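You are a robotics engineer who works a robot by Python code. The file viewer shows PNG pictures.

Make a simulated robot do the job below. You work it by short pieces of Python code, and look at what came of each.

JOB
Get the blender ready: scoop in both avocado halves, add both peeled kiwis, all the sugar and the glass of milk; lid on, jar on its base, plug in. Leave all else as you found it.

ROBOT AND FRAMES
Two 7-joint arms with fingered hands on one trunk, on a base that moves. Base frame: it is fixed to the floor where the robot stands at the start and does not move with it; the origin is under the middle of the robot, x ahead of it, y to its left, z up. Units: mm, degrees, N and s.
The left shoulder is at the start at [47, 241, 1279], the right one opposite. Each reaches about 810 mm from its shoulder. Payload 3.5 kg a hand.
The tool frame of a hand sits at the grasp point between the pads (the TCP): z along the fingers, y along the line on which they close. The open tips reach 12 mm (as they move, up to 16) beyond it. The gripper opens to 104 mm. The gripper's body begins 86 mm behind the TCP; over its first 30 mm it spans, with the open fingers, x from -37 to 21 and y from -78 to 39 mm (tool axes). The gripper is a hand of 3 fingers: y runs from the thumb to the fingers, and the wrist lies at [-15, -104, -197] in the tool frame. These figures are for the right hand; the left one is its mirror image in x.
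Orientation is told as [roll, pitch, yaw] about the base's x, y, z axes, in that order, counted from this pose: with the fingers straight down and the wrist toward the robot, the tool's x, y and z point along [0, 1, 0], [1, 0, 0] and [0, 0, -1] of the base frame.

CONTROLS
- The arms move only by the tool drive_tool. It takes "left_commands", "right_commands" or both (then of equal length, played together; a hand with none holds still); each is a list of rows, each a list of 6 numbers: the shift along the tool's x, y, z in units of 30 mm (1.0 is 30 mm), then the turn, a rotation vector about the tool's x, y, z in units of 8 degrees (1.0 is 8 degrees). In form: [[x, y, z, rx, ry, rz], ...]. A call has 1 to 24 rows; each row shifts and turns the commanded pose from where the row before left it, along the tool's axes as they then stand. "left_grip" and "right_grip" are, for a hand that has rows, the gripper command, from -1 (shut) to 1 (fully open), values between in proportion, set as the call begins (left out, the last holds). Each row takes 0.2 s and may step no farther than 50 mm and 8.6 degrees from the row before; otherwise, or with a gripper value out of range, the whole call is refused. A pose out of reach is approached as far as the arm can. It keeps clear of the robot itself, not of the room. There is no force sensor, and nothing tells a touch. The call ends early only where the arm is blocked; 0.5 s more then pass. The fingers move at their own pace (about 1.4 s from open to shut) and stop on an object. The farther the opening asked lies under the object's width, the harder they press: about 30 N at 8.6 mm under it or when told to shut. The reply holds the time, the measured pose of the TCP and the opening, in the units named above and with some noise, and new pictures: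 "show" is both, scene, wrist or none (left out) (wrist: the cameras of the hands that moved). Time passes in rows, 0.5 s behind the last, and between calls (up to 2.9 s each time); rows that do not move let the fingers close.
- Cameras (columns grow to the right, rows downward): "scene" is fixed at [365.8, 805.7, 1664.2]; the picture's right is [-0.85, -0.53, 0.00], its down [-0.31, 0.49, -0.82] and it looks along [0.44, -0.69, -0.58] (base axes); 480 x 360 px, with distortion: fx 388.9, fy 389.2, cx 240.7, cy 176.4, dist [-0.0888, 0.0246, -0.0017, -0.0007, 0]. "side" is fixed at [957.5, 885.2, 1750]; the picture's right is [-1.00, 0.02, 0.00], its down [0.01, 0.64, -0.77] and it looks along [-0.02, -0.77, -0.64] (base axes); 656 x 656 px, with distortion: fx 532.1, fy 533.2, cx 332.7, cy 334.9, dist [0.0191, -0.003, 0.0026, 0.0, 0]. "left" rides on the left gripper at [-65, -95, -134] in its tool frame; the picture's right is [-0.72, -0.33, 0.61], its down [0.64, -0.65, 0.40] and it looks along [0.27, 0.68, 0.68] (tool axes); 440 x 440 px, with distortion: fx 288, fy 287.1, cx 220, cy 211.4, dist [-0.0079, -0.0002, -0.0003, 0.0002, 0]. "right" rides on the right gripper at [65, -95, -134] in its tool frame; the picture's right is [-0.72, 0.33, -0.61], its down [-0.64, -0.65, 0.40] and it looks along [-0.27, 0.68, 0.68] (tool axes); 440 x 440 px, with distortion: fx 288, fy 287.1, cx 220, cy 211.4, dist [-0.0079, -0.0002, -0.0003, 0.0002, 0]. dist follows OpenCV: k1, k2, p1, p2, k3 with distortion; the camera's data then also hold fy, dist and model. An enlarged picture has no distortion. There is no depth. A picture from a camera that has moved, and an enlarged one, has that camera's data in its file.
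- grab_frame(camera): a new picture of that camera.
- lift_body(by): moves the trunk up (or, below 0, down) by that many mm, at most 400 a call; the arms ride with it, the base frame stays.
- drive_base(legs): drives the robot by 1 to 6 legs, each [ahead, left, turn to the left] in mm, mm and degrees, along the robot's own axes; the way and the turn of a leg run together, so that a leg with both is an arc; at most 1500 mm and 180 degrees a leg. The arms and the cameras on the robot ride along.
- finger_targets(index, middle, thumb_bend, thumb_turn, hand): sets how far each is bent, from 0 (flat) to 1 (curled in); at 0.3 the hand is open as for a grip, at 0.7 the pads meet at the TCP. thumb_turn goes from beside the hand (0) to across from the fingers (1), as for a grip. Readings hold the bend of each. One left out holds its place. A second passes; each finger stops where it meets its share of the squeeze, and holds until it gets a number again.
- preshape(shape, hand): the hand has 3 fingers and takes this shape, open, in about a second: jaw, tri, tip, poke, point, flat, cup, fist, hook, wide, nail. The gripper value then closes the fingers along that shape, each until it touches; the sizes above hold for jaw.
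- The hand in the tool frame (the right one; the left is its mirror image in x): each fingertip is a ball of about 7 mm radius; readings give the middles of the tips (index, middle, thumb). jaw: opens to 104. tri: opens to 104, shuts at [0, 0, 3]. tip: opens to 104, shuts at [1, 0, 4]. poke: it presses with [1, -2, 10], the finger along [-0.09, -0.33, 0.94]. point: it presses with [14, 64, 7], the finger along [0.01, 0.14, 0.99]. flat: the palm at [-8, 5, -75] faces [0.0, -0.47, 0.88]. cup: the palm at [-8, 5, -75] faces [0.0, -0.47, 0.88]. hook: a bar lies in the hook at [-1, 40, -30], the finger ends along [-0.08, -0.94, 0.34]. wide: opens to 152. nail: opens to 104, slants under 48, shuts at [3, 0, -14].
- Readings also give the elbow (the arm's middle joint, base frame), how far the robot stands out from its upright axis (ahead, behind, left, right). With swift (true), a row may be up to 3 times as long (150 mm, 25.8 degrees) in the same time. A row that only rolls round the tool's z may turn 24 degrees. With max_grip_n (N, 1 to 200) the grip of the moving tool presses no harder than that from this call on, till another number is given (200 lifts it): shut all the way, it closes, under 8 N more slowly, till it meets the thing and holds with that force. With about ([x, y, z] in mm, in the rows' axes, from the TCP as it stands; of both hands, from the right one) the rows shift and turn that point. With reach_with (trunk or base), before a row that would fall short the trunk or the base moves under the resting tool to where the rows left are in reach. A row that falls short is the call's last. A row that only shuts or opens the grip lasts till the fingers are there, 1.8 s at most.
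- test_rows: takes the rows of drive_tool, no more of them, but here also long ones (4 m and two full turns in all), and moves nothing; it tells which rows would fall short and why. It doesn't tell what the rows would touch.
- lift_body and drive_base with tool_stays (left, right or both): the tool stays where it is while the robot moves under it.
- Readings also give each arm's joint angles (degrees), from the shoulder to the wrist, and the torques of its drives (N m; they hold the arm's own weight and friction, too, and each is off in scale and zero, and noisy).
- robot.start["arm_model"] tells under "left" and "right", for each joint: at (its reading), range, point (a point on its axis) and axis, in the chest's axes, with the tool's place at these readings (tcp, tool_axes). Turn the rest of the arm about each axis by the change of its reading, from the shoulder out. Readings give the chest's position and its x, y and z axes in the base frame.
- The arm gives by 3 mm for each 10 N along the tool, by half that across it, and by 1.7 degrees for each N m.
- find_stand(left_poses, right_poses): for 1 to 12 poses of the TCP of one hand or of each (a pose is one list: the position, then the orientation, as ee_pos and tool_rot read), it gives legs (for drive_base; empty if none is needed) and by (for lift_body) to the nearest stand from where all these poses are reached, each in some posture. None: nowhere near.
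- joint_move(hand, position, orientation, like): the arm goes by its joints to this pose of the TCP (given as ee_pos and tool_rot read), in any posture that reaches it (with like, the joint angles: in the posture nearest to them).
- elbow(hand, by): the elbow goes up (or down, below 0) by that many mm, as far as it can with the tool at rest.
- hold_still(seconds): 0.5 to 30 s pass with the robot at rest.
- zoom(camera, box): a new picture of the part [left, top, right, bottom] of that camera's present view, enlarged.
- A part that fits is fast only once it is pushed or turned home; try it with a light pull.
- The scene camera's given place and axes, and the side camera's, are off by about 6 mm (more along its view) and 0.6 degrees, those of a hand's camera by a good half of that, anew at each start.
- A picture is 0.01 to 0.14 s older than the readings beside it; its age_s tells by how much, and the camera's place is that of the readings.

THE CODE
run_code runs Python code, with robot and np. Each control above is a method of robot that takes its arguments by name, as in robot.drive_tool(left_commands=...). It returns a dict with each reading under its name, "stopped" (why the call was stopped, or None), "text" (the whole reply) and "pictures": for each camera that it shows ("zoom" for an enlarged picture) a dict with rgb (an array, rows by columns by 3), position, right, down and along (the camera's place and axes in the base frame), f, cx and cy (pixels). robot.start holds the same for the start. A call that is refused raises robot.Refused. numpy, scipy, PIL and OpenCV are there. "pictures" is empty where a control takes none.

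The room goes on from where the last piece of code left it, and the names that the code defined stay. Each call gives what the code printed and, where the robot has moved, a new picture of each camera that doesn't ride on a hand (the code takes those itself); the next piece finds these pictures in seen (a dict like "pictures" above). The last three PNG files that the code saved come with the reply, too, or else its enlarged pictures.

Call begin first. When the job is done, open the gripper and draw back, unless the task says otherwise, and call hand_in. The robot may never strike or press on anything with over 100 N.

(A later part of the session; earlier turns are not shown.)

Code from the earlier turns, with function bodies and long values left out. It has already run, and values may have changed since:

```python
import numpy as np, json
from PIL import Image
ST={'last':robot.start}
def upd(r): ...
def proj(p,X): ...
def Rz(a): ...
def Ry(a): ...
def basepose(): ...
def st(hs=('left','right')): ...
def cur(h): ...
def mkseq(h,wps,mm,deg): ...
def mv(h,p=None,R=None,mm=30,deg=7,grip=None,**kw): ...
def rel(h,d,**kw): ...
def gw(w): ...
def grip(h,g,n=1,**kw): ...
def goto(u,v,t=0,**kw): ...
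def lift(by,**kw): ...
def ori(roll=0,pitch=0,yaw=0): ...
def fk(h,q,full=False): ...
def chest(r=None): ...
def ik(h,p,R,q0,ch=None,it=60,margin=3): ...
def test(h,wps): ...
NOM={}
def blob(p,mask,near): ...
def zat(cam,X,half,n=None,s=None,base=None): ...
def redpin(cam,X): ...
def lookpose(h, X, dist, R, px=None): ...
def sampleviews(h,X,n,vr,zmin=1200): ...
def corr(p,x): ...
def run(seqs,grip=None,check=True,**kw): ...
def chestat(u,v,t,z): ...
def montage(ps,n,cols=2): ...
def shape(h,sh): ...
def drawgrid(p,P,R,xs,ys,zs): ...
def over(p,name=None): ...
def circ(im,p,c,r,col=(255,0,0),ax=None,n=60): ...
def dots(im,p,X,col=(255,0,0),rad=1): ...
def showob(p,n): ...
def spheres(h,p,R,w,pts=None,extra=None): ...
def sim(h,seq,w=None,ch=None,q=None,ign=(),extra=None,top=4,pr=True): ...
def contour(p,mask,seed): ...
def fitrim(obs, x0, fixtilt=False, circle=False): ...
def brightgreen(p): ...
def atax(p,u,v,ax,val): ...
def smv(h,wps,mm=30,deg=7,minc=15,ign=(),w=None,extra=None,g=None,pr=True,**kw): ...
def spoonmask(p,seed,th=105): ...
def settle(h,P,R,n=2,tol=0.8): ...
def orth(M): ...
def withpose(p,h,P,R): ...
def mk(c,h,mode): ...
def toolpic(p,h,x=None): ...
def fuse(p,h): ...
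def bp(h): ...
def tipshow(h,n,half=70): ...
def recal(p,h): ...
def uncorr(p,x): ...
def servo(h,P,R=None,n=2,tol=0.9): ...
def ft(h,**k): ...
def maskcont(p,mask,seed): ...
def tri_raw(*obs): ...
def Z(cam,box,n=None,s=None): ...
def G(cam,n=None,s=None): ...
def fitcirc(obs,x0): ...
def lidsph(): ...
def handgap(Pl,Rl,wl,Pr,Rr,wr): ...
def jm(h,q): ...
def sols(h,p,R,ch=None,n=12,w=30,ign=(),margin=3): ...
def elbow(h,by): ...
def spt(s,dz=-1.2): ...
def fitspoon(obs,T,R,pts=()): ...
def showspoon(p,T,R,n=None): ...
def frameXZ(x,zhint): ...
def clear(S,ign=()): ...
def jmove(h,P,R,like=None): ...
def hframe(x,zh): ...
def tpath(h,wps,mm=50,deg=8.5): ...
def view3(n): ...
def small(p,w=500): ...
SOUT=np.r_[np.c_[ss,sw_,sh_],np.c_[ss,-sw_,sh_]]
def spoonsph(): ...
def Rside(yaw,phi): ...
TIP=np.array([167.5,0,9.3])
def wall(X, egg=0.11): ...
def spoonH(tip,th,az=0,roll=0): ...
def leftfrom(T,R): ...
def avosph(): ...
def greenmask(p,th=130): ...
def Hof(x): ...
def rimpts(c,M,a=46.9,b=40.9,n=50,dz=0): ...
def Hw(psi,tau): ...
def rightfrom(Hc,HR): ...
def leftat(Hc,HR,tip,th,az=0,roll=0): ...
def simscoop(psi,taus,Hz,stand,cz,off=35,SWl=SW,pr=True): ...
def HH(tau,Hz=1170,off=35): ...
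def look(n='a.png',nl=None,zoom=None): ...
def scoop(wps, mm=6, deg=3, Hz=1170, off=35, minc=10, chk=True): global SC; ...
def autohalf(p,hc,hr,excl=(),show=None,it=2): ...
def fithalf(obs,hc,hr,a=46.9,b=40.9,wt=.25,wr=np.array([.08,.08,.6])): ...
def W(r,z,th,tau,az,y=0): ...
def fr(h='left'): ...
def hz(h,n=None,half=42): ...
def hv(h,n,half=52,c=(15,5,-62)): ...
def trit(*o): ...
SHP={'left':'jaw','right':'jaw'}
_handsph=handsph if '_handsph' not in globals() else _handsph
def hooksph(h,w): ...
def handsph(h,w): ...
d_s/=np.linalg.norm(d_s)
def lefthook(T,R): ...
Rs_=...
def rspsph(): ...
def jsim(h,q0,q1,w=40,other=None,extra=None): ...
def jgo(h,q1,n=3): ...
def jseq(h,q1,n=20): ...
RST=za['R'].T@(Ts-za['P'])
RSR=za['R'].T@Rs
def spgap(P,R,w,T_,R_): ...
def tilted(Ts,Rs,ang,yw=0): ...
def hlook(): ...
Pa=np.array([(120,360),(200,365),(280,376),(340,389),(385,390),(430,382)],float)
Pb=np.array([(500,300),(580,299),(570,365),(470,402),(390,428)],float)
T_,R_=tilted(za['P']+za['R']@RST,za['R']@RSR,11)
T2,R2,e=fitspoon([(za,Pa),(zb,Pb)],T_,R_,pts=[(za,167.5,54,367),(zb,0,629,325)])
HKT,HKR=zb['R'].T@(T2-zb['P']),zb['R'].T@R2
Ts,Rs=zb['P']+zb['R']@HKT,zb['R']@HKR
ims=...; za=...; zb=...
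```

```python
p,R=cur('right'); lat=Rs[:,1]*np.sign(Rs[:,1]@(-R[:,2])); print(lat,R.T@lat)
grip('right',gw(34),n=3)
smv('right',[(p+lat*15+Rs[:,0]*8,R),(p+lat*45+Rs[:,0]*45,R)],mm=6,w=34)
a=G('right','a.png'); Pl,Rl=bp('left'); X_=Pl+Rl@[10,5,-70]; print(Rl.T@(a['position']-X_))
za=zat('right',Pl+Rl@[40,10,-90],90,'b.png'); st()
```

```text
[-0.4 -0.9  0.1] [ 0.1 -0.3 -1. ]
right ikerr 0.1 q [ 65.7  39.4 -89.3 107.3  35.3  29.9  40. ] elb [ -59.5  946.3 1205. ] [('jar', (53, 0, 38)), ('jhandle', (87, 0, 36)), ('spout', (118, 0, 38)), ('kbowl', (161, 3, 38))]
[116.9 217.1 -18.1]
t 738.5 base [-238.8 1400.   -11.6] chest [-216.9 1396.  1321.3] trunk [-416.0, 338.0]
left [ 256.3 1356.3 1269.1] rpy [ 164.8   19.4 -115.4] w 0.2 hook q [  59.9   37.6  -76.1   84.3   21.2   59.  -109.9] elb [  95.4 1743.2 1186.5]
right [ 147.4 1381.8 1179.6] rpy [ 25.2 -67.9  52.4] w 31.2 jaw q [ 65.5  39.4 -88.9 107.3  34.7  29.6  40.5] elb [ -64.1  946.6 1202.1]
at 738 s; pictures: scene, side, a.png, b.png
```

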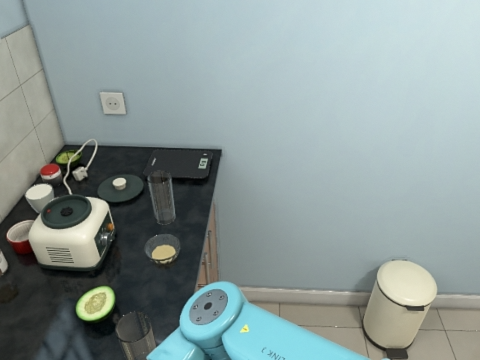

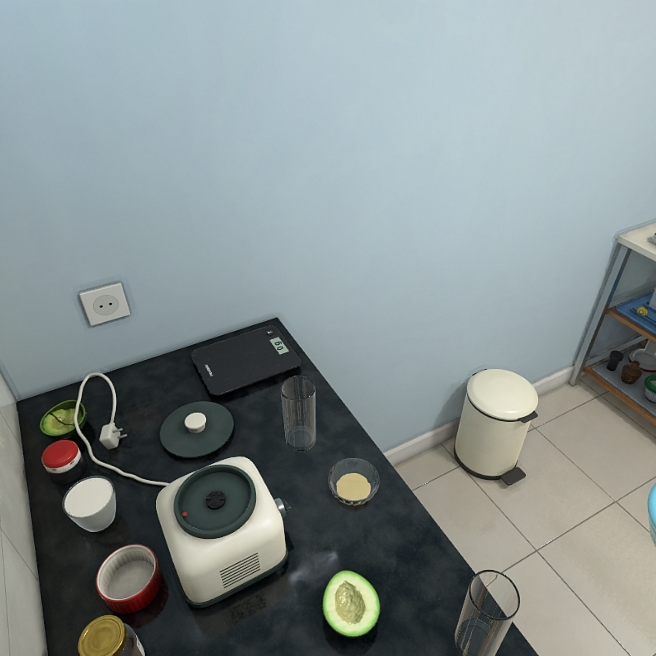

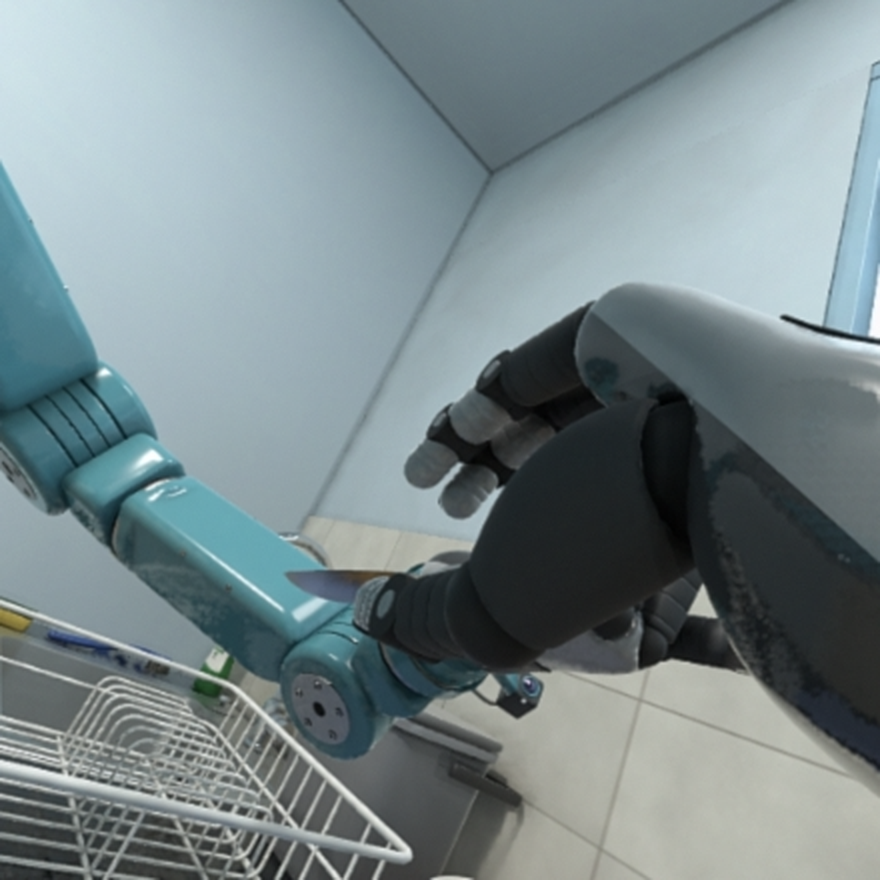

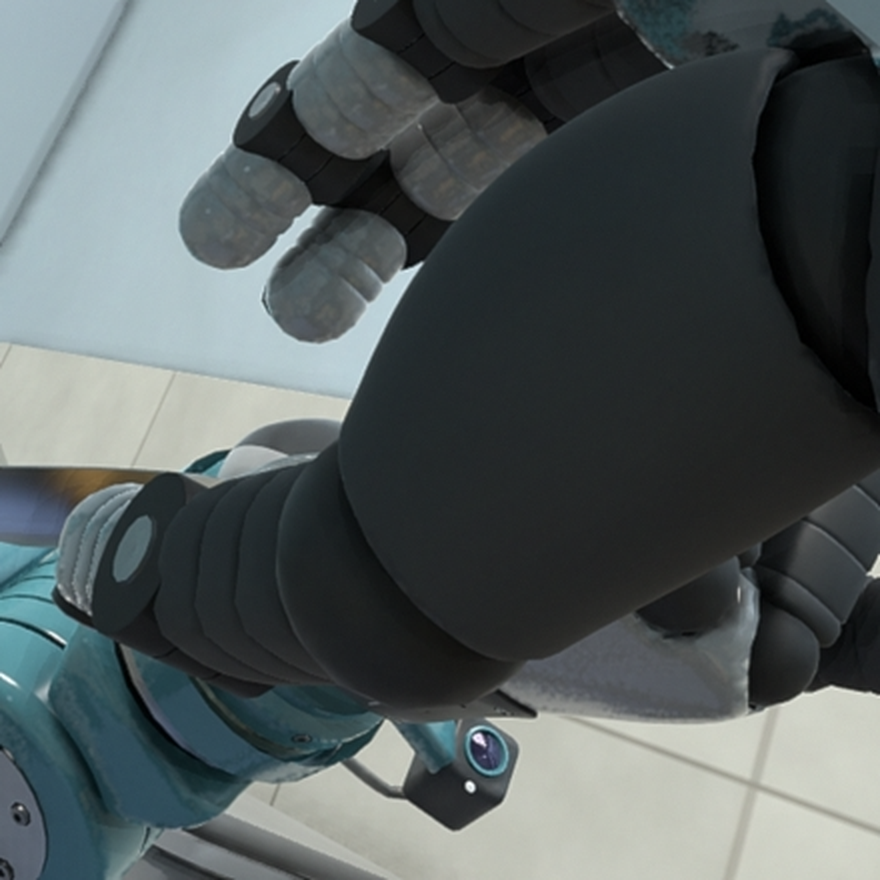

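```python
res=[]; qR=np.array(ST['last']['right_joint angles'])
lsp=np.c_[(Ts+SOUT[::10]@Rs.T),np.full(len(SOUT[::10]),6.)]
for rl in range(-20,81,20):
  for pt in range(-80,1,20):
    for yw in range(-30,71,20):
      R_=ori(rl,pt,yw)
      for px in((110,130),(110,280)):
        P_=lookpose('right',X_,260,R_,px=px); cam=Rl.T@(P_+R_@NOM['right'][0]-X_); cam/=np.linalg.norm(cam)
        if cam@[.97,0.1,0.0]<0.96: continue
        if handgap(Pl,Rl,3,P_,R_,34)[0]<25: continue
        S=spheres('right',P_,R_,34)
        if (np.linalg.norm(S[:,None,:3]-lsp[None,:,:3],axis=2)-S[:,3:4]).min()<25: continue
        q,e,ea,pts=ik('right',P_,R_,qR)
        if e<1 and ea<.5: res.append((round(np.abs(q-qR).max()),rl,pt,yw,px,P_,cam,q,round(min(v[0] for v in clear(spheres('right',P_,R_,34,pts)).values()))))
for r_ in sorted(res,key=lambda x:x[0])[:8]: print(r_)
```

```text
(105, -20, -60, 10, (110, 280), array([ 143.4, 1373.8, 1260.8]), array([ 1. ,  0.1, -0.1]), array([  1.6, -20. , -62.7, 131.7, -70.2, -58.7,  14.9]), 215)
(108, 0, -60, -10, (110, 280), array([ 142.8, 1369. , 1258.7]), array([ 1. ,  0.1, -0.1]), array([  3.1, -20. , -63.4, 131. , -73.8, -63.3,  26.7]), 214)
(117, 20, -60, -30, (110, 280), array([ 139.2, 1365.6, 1250.3]), array([ 1. ,  0.1, -0.1]), array([ -2.8, -20. , -63.2, 129.4, -82.5, -58.3,  41.9]), 210)
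(138, -20, -40, -10, (110, 130), array([ 108.1, 1320.5, 1222.6]), array([ 1. ,  0.1, -0.1]), array([  24. ,  -19.6,  -68.5,  129.4,  -74.1, -108.4,   12.2]), 191)
(138, 0, -40, -30, (110, 130), array([ 101.1, 1336.2, 1196.5]), array([ 1. ,  0. , -0.1]), array([  18. ,  -20. ,  -70.8,  125.7,  -79.5, -107.9,   32.4]), 189)
at 738 s; pictures: none, as the robot has not moved
```

```python
Rn=HKR@Ry(2.7); HKT=HKT+HKR@spt(15)-Rn@spt(15); HKR=Rn
a=G('right'); b=G('left'); Ts,Rs=b['P']+b['R']@HKT,b['R']@HKR; print('tip pred',proj(a,Ts+Rs@TIP))
p,R=cur('right'); OFR=p-a['P']
Pg=Ts+Rs@spt(107)-R@[1.5,-1.5,-7]; print(handgap(b['P'],b['R'],3,Pg,R,24),handgap(b['P']+Rs[:,0]*14,b['R'],3,Pg,R,2))
def rspgap(P,R,w):
    S=spheres('right',P,R,w); X=Ts+SOUT@Rs.T; D=np.linalg.norm(S[:,None,:3]-X[None],axis=2)-S[:,3:4]; i=np.unravel_index(D.argmin(),D.shape); return round(float(D.min()),1),int(i[0])
print([rspgap(Pg+lat*k,R,31) for k in(45,30,20,10,0)])
smv('right',[(Pg+OFR+lat*40,R),(Pg+OFR,R)],mm=6,w=31); servo('right',Pg,n=1)
za=Z('right',[50,130,350,430]); p0=showspoon(za,Ts,Rs)
grip('right',gw(10),n=3); za=Z('right',[50,130,350,430]); p1=showspoon(za,Ts,Rs); fr('right')
Image.fromarray(np.hstack([p0,p1])).save('a.png')
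```

```text
tip pred [287.1 575.8]
(9.2, (np.int64(34), np.int64(19))) (-2.3, (np.int64(34), np.int64(19)))
[(18.8, 19), (6.6, 19), (3.6, 19), (4.8, 19), (7.1, 30)]
right ikerr 0.1 q [ 68.3  30.2 -89.7  95.9  34.4  31.3  43.6] elb [ -25.3  982.4 1205. ] [('jar', (55, 12, 38)), ('jhandle', (86, 12, 36)), ('spout', (123, 11, 38)), ('kbowl', (154, 6, 38))]
at [ 191.9 1410.6 1179.3] err [ 0.6  0.1 -0.4]
7.9 [[6.8, 11.7, 3.6], [-10.3, 12.1, 4.2], [0.2, -13.5, 3.0]] [0.66, 0.66, 0.67, 1.0]
at 743 s; pictures: scene, side, a.png
```

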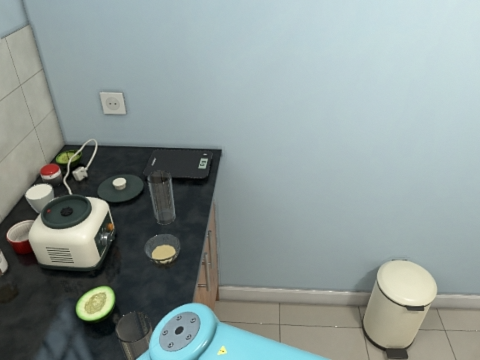

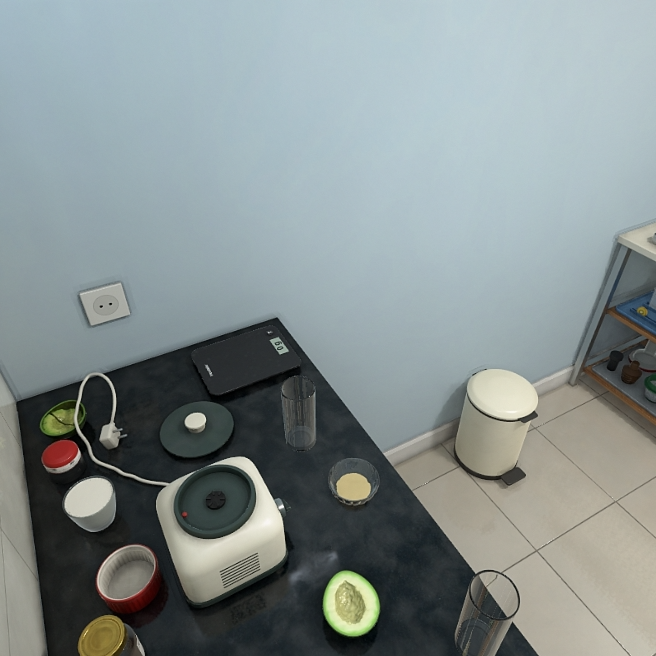

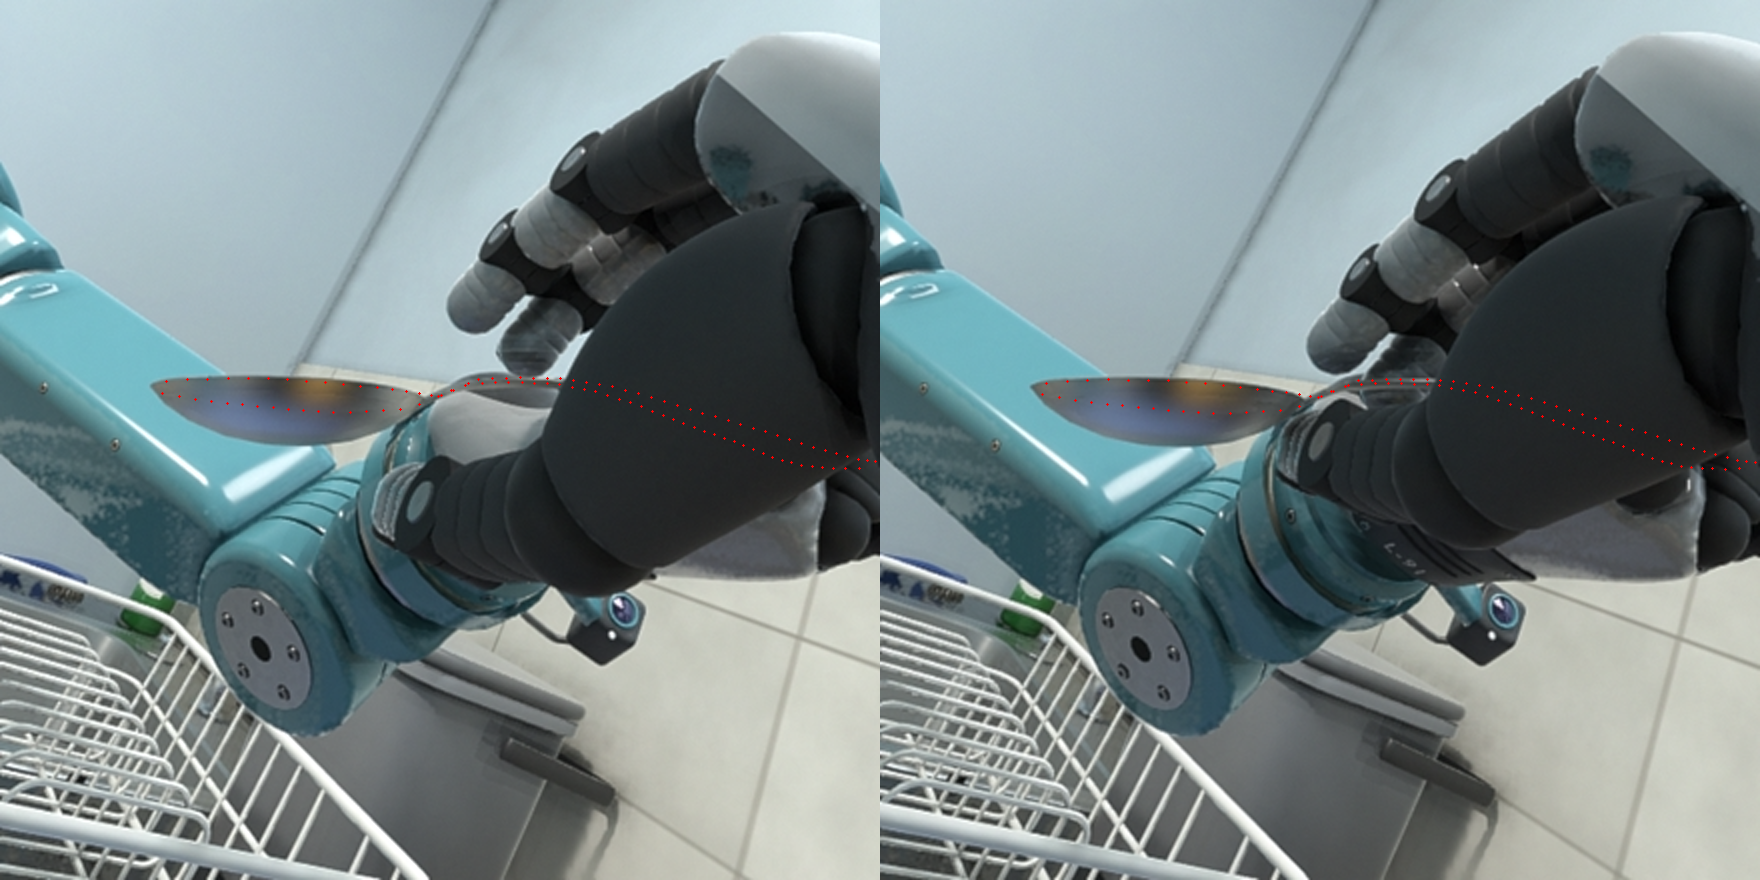

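```python
BT=[150,140,270,260]
grip('right',-1,n=6,max_grip_n=6); fr('right'); fr()
ims=[small(showspoon(Z('right',[50,130,350,430]),Ts,Rs),600),small(showspoon(Z('left',BT),Ts,Rs),600)]
grip('left',-0.85,n=4); fr()
dh=Rs@d_s
rel('right',-dh*13,mm=2); fr('right'); fr()
T3=Ts-dh*13
ims+=[small(showspoon(Z('right',[50,130,350,430]),T3,Rs),600),small(showspoon(Z('left',BT),T3,Rs),600)]
Image.fromarray(np.vstack([np.hstack(ims[:2]),np.hstack(ims[2:])])).save('a.png')
```

```text
0.3 [[6.2, 3.7, 3.4], [-10.6, 4.9, 3.9], [0.8, -4.0, 3.4]] [0.71, 0.71, 0.7, 1.0]
0.2 [[-8.6, 0.3, -64.6], [10.2, -1.8, -67.8], [-49.6, 48.5, -42.4]] [1.0, 1.0, 0.75, 0.13]
3.1 [[-7.4, 2.1, -51.3], [9.7, 2.0, -48.3], [-49.6, 48.5, -42.4]] [0.94, 0.93, 0.75, 0.13]
0.3 [[6.5, 4.4, 4.2], [-10.8, 3.4, 4.1], [0.0, -3.0, 3.0]] [0.71, 0.71, 0.7, 1.0]
3.1 [[-7.4, 2.1, -51.3], [9.7, 2.0, -48.3], [-49.6, 48.5, -42.4]] [0.94, 0.93, 0.75, 0.13]
at 747 s; pictures: scene, side, a.png
```

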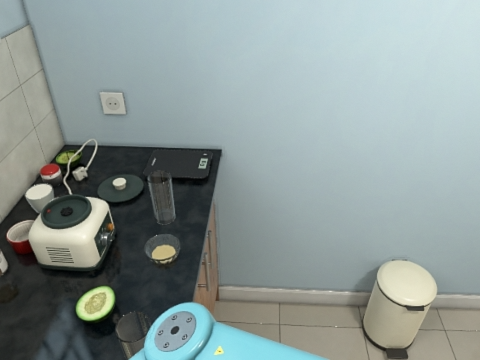

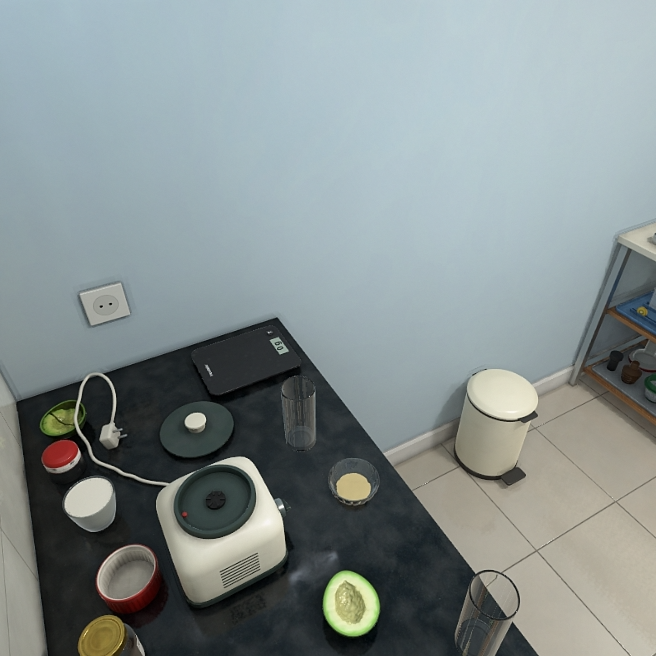

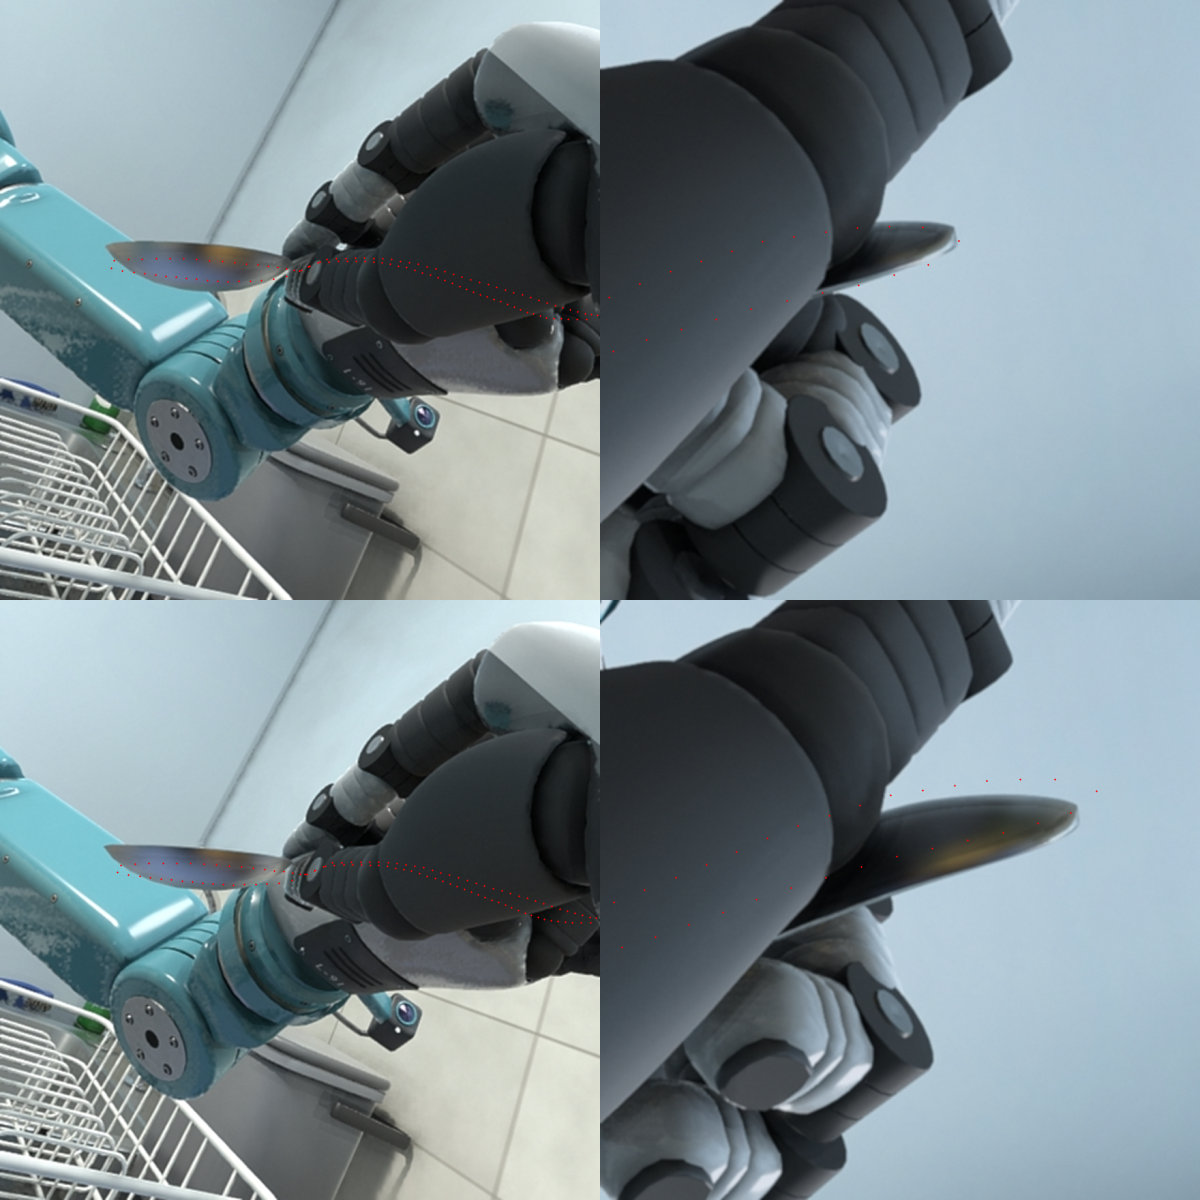

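```python
grip('left',-1,n=12); upd(robot.hold_still(seconds=1.5)); fr()
grip('right',gw(16),n=4); fr('right')
ims=[small(showspoon(Z('right',[50,130,350,430]),T3,Rs),600),small(showspoon(Z('left',BT),T3,Rs),600)]
ft('left',thumb_bend=1.0,thumb_turn=0.3); upd(robot.hold_still(seconds=2)); fr()
ims+=[small(showspoon(Z('right',[50,130,350,430]),T3,Rs),600),small(showspoon(Z('left',BT),T3,Rs),600)]
Image.fromarray(np.vstack([np.hstack(ims[:2]),np.hstack(ims[2:])])).save('a.png')
```

```text
0.0 [[-7.9, -0.3, -65.3], [10.1, -2.1, -67.7], [-49.2, 48.5, -41.8]] [1.0, 1.0, 0.76, 0.13]
16.2 [[5.8, 14.9, 3.3], [-11.1, 14.7, 3.5], [0.1, -15.1, 2.9]] [0.64, 0.64, 0.64, 1.0]
{'thumb_bend': 1.0, 'thumb_turn': 0.3} [[-7.6, -3.0, -66.8], [10.1, -4.7, -70.3], [-48.0, 42.1, -37.4]] [1.0, 1.0, 0.88, 0.15]
51.0 [[-7.6, -3.0, -66.8], [10.1, -4.7, -70.3], [-46.7, 41.7, -38.2]] [1.0, 1.0, 0.83, 0.15]
at 756 s; pictures: scene, side, a.png
```

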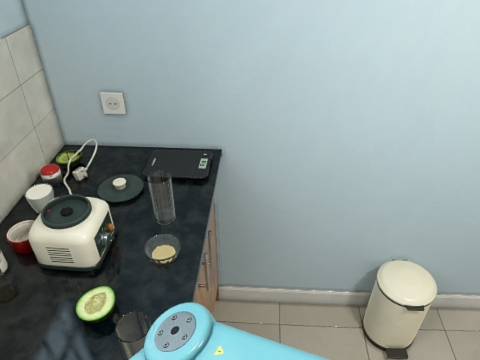

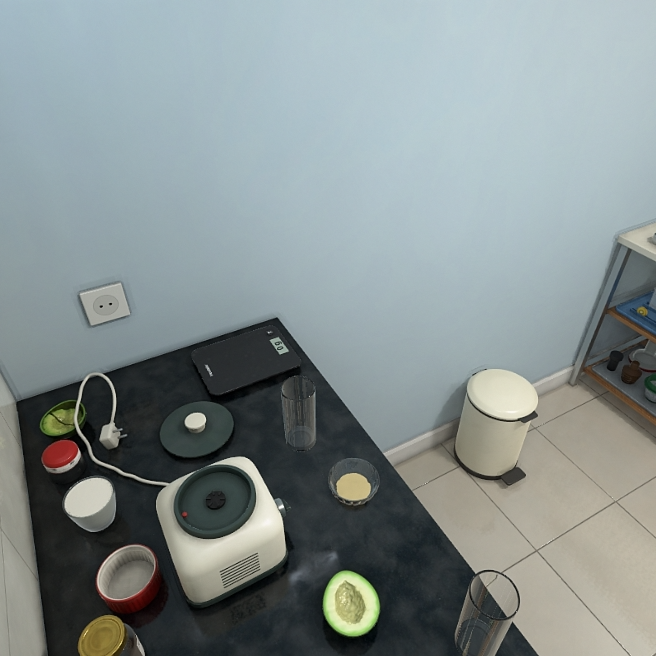

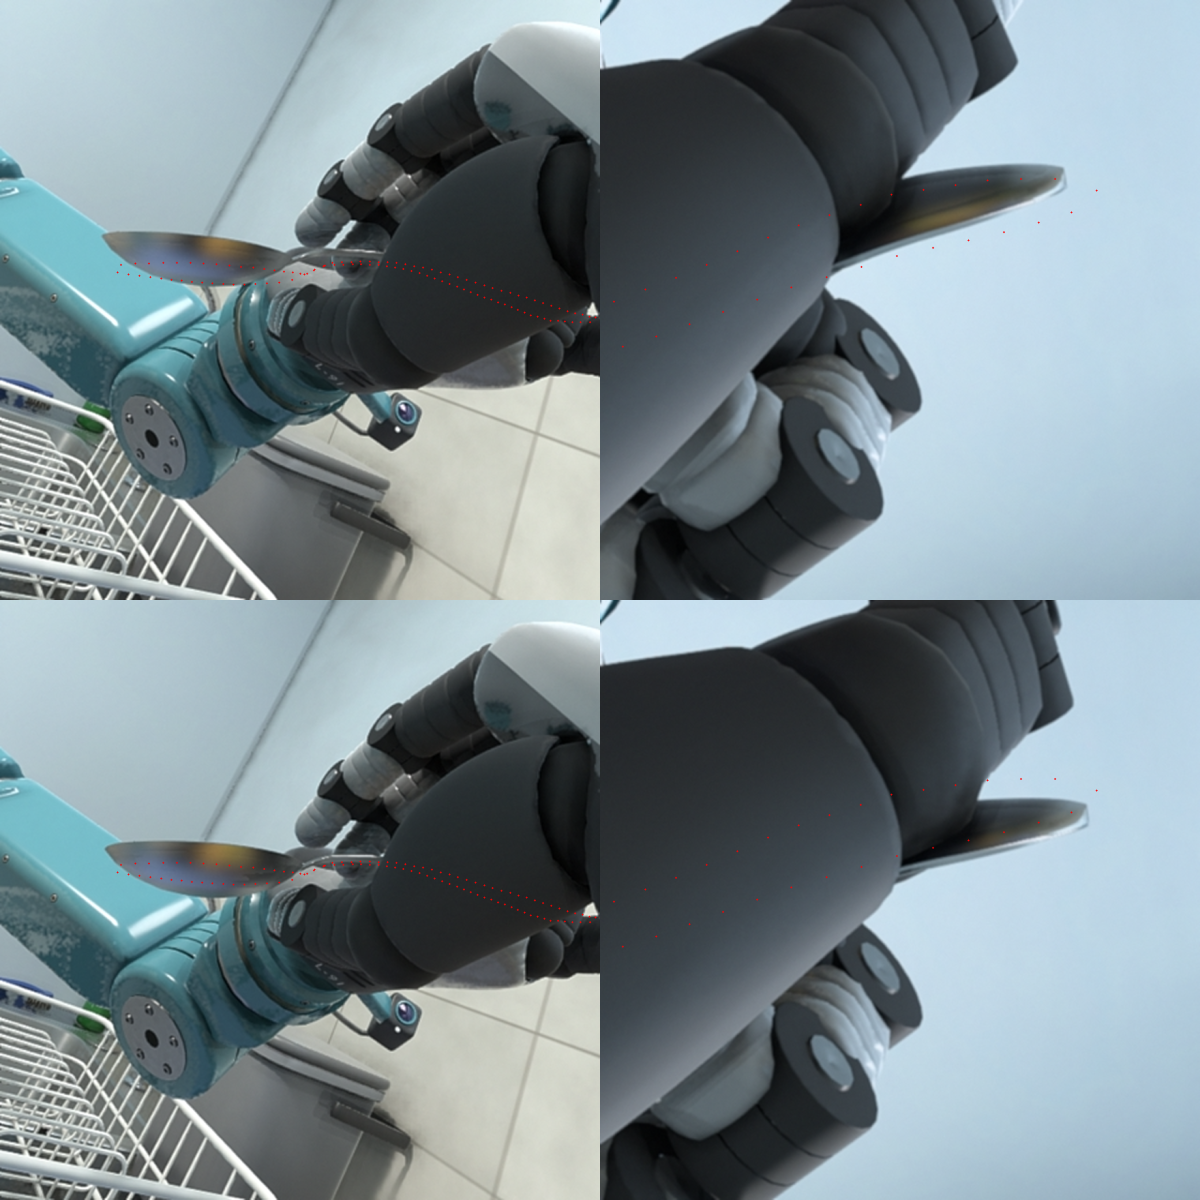

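```python
p,R=cur('right'); nW=Rs[:,2]; ims=[]
def tq(h,n=6):
    v=[]
    for i in range(n): v.append(upd(robot.grab_frame(camera='scene'))[h+'_joint torques'] if False else robot.grab_frame(camera='scene').get(h+'_joint torques'))
    return v
BZ=[60,190,260,390]
for d in(0,7,11,15,0,-5,-9,0):
    run({'right':[(p+nW*d,R)]*2}); L=ST['last']; print(d,L['left_joint torques'],L['left_fingertips'],L['right_fingertips'][2])
    z=Z('right',BZ); bl=G('left'); ims.append(small(showspoon(z,T3,Rs),450))
Image.fromarray(np.vstack([np.hstack(ims[:4]),np.hstack(ims[4:])])).save('a.png')
```

```text
0 [12.53, 1.81, 5.43, 2.1, 0.51, 0.49, -0.12] [[-7.6, -3.0, -66.8], [10.1, -4.7, -70.3], [-46.7, 41.7, -38.2]] [0.1, -15.1, 2.9]
7 [12.84, 2.45, 5.2, 1.94, 0.56, 0.28, -0.12] [[-7.6, -3.0, -66.8], [10.1, -4.7, -70.3], [-46.7, 41.7, -38.2]] [-1.0, -16.3, 3.5]
11 [12.58, 2.34, 4.93, 1.97, 0.34, 0.08, -0.23] [[-7.6, -3.0, -66.8], [10.1, -4.7, -70.3], [-46.7, 41.7, -38.2]] [-0.7, -17.9, 3.0]
15 [11.84, 2.47, 4.6, 1.57, 0.24, -0.1, -0.3] [[-7.6, -3.0, -66.8], [10.1, -4.7, -70.3], [-47.1, 42.1, -38.4]] [-0.7, -17.9, 3.0]
0 [12.75, 1.3, 5.53, 1.93, 0.48, 0.58, -0.17] [[-7.6, -3.0, -66.8], [10.1, -4.7, -70.3], [-47.6, 42.7, -38.2]] [0.9, -15.1, 2.1]
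-5 [12.91, 1.72, 5.33, 2.25, 0.51, 0.49, -0.12] [[-7.6, -3.0, -66.8], [10.1, -4.7, -70.3], [-47.6, 42.7, -38.2]] [-0.6, -15.8, 2.7]
-9 [12.68, 1.32, 5.56, 2.09, 0.51, 0.67, -0.17] [[-7.6, -3.0, -66.8], [10.1, -4.7, -70.3], [-47.6, 42.7, -38.2]] [-0.6, -15.8, 2.7]
0 [13.11, 2.33, 5.38, 2.28, 0.51, 0.46, -0.09] [[-7.6, -3.0, -66.8], [10.1, -4.7, -70.3], [-47.6, 42.7, -38.2]] [-0.6, -15.8, 2.7]
at 762 s; pictures: scene, side, a.png
```

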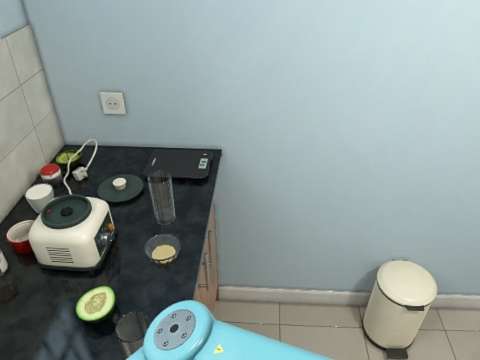

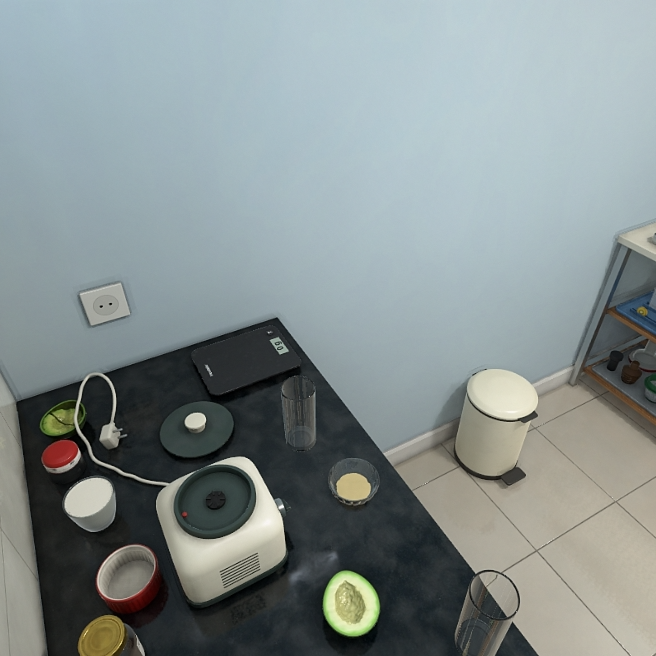

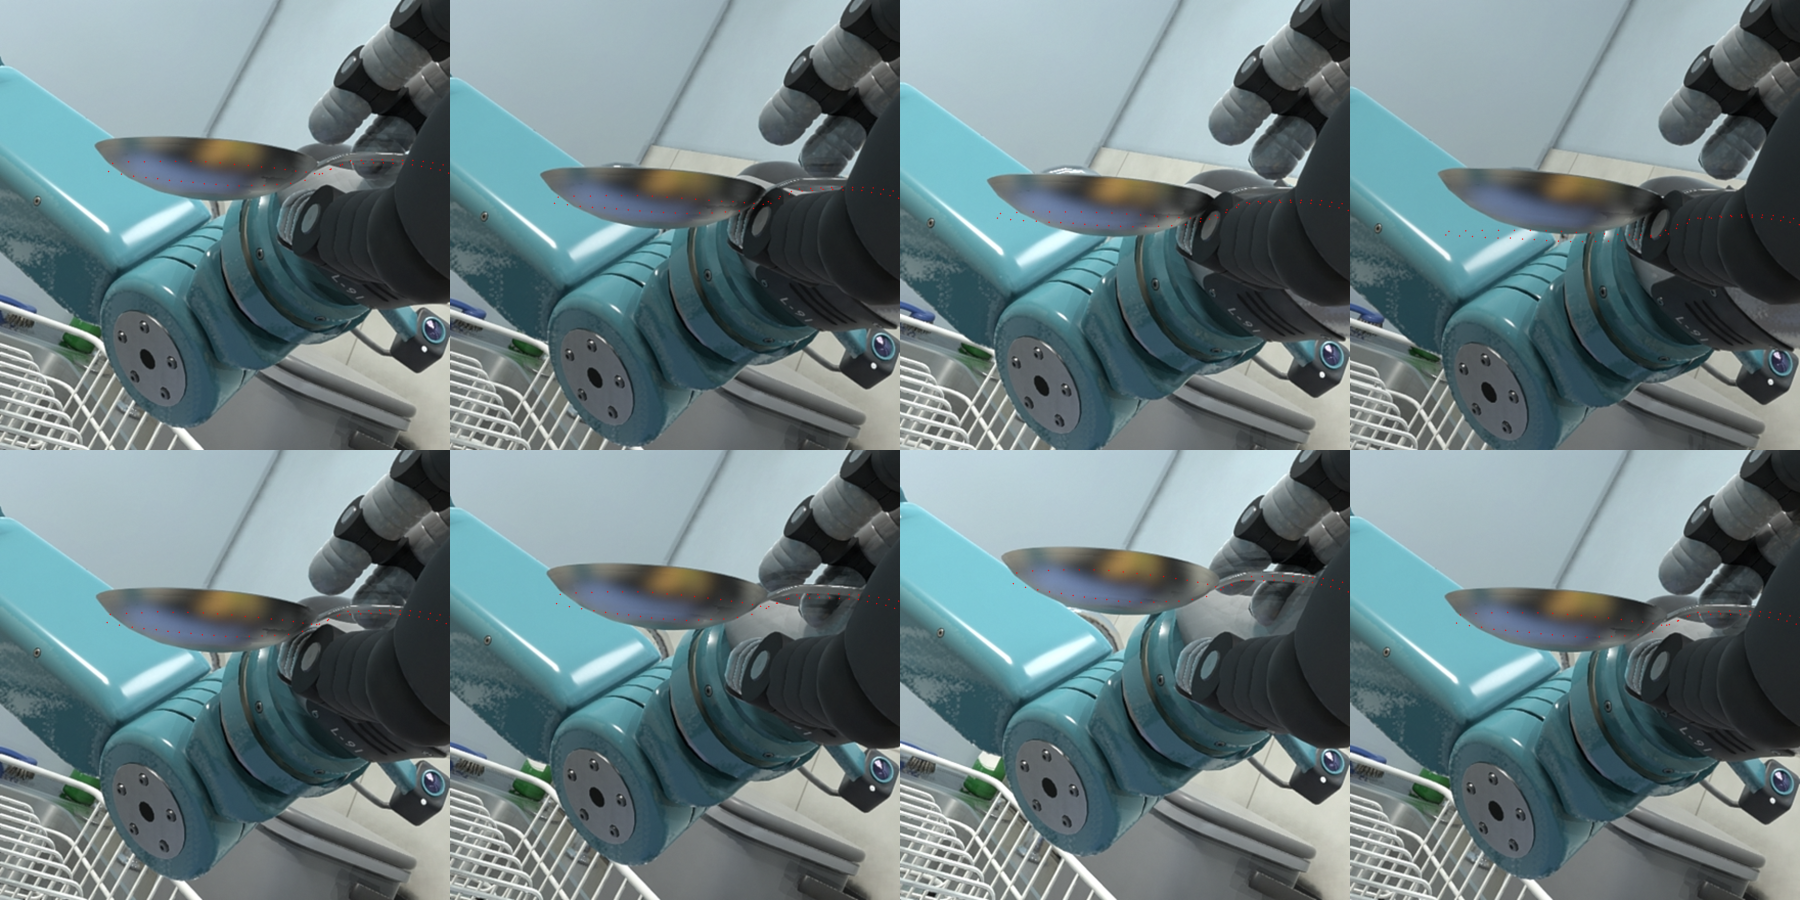

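```python
p,R=cur('right')
grip('right',gw(36),n=3,max_grip_n=200)
smv('right',[(p+lat*15+Rs[:,0]*3,R),(p+lat*50+Rs[:,0]*20,R),(p+lat*110+Rs[:,0]*20+[0,0,60],R)],mm=8,w=36)
b=G('left'); SPT,SPR=b['R'].T@(T3-b['P']),b['R'].T@Rs
qR=np.array(ST['last']['right_joint angles']); print(qR)
w_=[([170,1230,1290],ori(20,-35,30)),([190,1150,1280],ori(50,0,-40))]
sq=mkseq('right',w_,20,5); sim('right',sq,w=36); print(min(handgap(b['P'],b['R'],3,p_,r_,36)[0] for p_,r_ in sq)); tpath('right',w_); st()
```

```text
right ikerr 0.1 q [ 77.4  52.1 -91.5 112.6  34.2  34.3  52.8] elb [ -93.4  901.  1264.4] [('jar', (48, 0, 38)), ('jhandle', (82, 0, 36)), ('spout', (113, 0, 38)), ('kbowl', (151, 3, 38))]
[ 76.7  52.4 -90.6 112.8  33.1  34.   53.7]
right ikerr 0.1 q [ 135.3   62.9 -119.6  136.2   53.   -53.   136.7] elb [-171.5  879.3 1418. ] [('jar', (157, 0, 36)), ('jhandle', (179, 0, 32)), ('spout', (191, 23, 19)), ('glassA', (200, 0, 44))]
74.0
14
every row is in reach
t 767.4 base [-238.8 1400.   -11.6] chest [-217.7 1396.2 1322.2] trunk [-416.0, 338.0]
left [ 256.8 1355.1 1268.9] rpy [ 164.9   19.3 -115.4] w 51.0 fingers q [  59.7   37.5  -76.2   84.    21.2   59.3 -110. ] elb [  97.9 1745.2 1185.9]
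right [ 145.7 1310.3 1245.9] rpy [ 25.2 -67.9  52.4] w 33.7 jaw q [ 76.7  52.4 -90.6 112.8  33.1  34.   53.7] elb [ -95.2  897.3 1264.2]
at 767 s; pictures: scene, side
```

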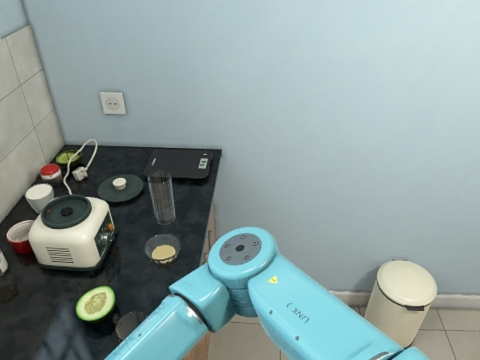

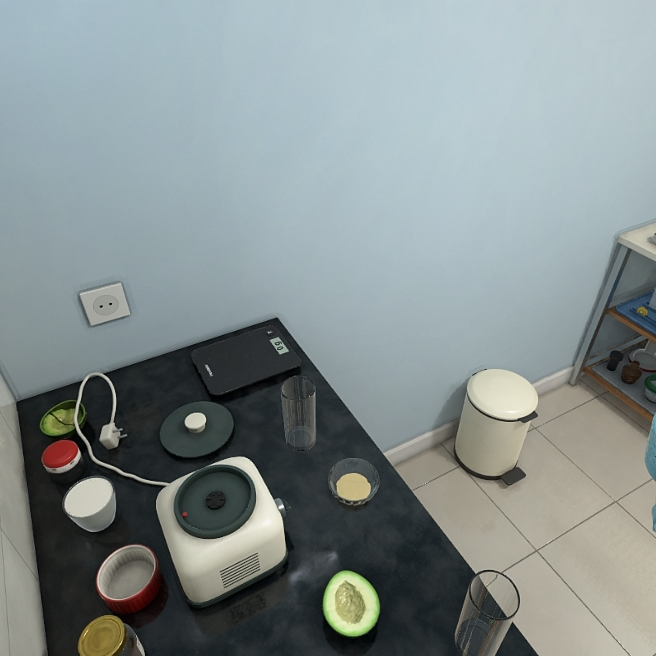

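```python
smv('right',[([200,1230,1290],ori(20,-35,30)),([270,1130,1280],ori(35,-10,-10))],w=36)
Rs_=Rz(-125); Pl,Rl=leftfrom(np.array([290,1480,1270.]),Rs_)
sq=mkseq('left',[(Pl,Rl)],15,4); print(min(handgap(p_,r_,3,*cur('right'),36)[0] for p_,r_ in sq))
smv('left',[(Pl,Rl)],mm=15,deg=4,w=3,extra=spoonsph())
goto(-300,800,0); st()
```

```text
right ikerr 51.6 q [ 137.7   44.9 -144.    97.5   -8.8   10.7  169. ] elb [-112.4  924.6 1463.1] [('jar', (159, 0, 36)), ('spout', (175, 13, 19)), ('jhandle', (177, 0, 32)), ('glassA', (202, 0, 44))]
right hand would fall short: row 12, 13, 14 (row 12: joint 3, 7 at its end (1 is at the shoulder); short by 16.0 mm and 7.0 degrees; another posture of the arm reaches the last pose; with reach_with the robot looks for a place from which the rows are in reach)
right fingertips at the last pose, as now bent (base frame): [[748.0, 903.0, 1285.0], [755.0, 890.0, 1275.0], [704.0, 879.0, 1273.0]]
Traceback (most recent call last):
  File "code185", line 1, in <module>
    smv('right',[([200,1230,1290],ori(20,-35,30)),([270,1130,1280],ori(35,-10,-10))],w=36)
    ~~~^^^^^^^^^^^^^^^^^^^^^^^^^^^^^^^^^^^^^^^^^^^^^^^^^^^^^^^^^^^^^^^^^^^^^^^^^^^^^^^^^^^
  File "code28", line 8, in smv
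    return run({h:seq},{h:g},**kw)
  File "code22", line 11, in run
    if 'would fall short' in t: print(t); raise RuntimeError('would fall short')
                                          ^^^^^^^^^^^^^^^^^^^^^^^^^^^^^^^^^^^^^^
RuntimeError: would fall short
at 767 s; pictures: scene, side
```

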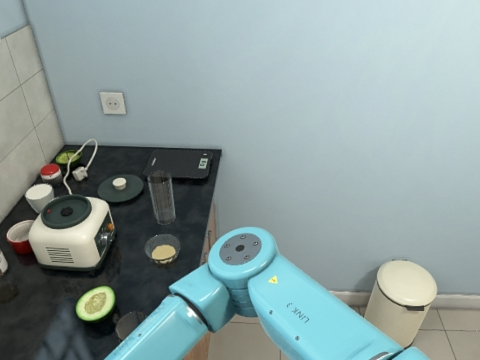

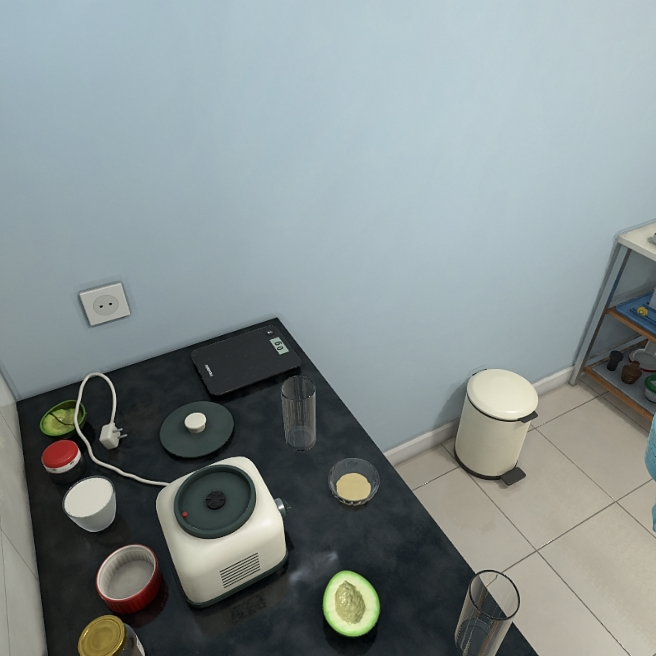

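```python
def jrun(h,q1,w=40,extra=None,minc=30,other=True,n=None):
    q0=np.array(ST['last'][h+'_joint angles'],float); n=n or int(np.abs(q0-q1).sum()/9)+3
    sq=jseq(h,q1,n); e,b,q=sim(h,sq,w=w,extra=extra); o='left' if h=='right' else 'right'
    O=spheres(o,*cur(o),3 if o=='left' else ST['last']['right_gripper_width'],extra=spoonsph() if (o=='left' and SHP['left']=='hook') else None); mg=999
    for p_,r_ in sq:
        S=spheres(h,p_,r_,w,extra=extra); mg=min(mg,(np.linalg.norm(S[:,None,:3]-O[None,:,:3],axis=2)-S[:,3:4]-O[None,:,3]).min())
    print('other',round(mg),'end',sq[-1][0])
    if b[0][1][0]<minc or mg<20 or e>3: raise RuntimeError('jrun')
    run({h:sq})
q1=ik('right',np.array([220,1150,1280.]),ori(30,-20,-10),np.array([50,20,-45,110,15,-75,80.]))[0]; print(q1)
jrun('right',q1,w=36); st()
```

```text
[ 57.2  45.7 -27.4 125.4  53.9 -76.4  59.3]
right ikerr 0.3 q [ 75.2  59.1 -52.2 125.5  58.  -61.1  70.4] elb [-126.7  880.4 1284.4] [('jar', (146, 0, 38)), ('jhandle', (170, 5, 32)), ('spout', (184, 0, 38)), ('glassA', (193, 0, 44))]
other 54 end [ 220. 1150. 1280.]
t 774.1 base [-238.8 1400.   -11.6] chest [-217.7 1396.2 1321.8] trunk [-416.0, 338.0]
left [ 256.7 1355.2 1269. ] rpy [ 164.9   19.3 -115.4] w 51.0 fingers q [  59.8   37.5  -76.2   84.    21.2   59.2 -110. ] elb [  95.5 1744.3 1186.9]
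right [ 219.2 1150.5 1280.1] rpy [ 30.1 -20.1 -10. ] w 33.7 jaw q [ 73.3  58.5 -49.8 125.7  57.9 -62.1  69.7] elb [-123.9  882.  1278.2]
at 774 s; pictures: scene, side
```

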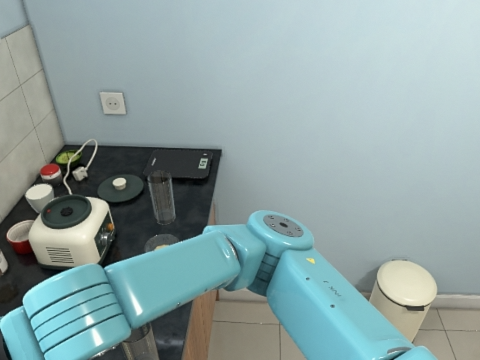

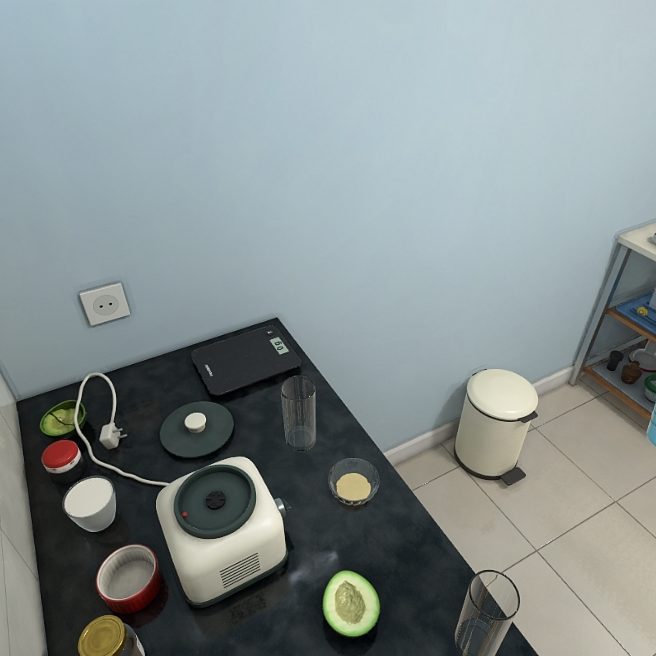

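```python
def handsph(h,w): return hooksph(h,0) if SHP[h]=='hook' else _handsph(h,w)
Rs_=Rz(-120); Pl,Rl=leftfrom(np.array([280,1480,1270.]),Rs_)
sq=mkseq('left',[(Pl,Rl)],15,4); print(min(handgap(p_,r_,3,*cur('right'),36)[0] for p_,r_ in sq))
smv('left',[(Pl,Rl)],mm=15,deg=4,w=3,extra=spoonsph())
goto(-300,700,0); st(); fr()
```

```text
174.8
left ikerr 0.1 q [  12.5  -19.9  -14.7  127.4  -24.4  -29.3 -140.8] elb [-100.3 1506.3 1047.9] [('rack0', (31, 11, 55)), ('rackb0', (34, 9, 56)), ('rack1', (57, 10, 54)), ('rackb1', (62, 9, 55))]
t 784.6 base [-295.7  698.7    0.4] chest [-274.9  698.7 1323.2] trunk [-416.0, 338.0]
left [ 219.9  863.2 1332.6] rpy [139.1  21.9 -32.8] w 51.0 fingers q [ 29.3  15.3 -37.5 127.5 -45.5 -55.5 -90. ] elb [-109.7 1006.3 1065.8]
right [ 202.9  545.  1281. ] rpy [ 29.9 -20.1   1.7] w 33.7 jaw q [ 73.4  58.5 -49.8 125.6  57.9 -62.3  69.5] elb [ -81.3  215.8 1277.5]
51.0 [[-7.6, -3.0, -66.8], [10.1, -4.7, -70.3], [-47.6, 41.9, -38.3]] [1.0, 1.0, 0.83, 0.15]
at 785 s; pictures: scene, side
```

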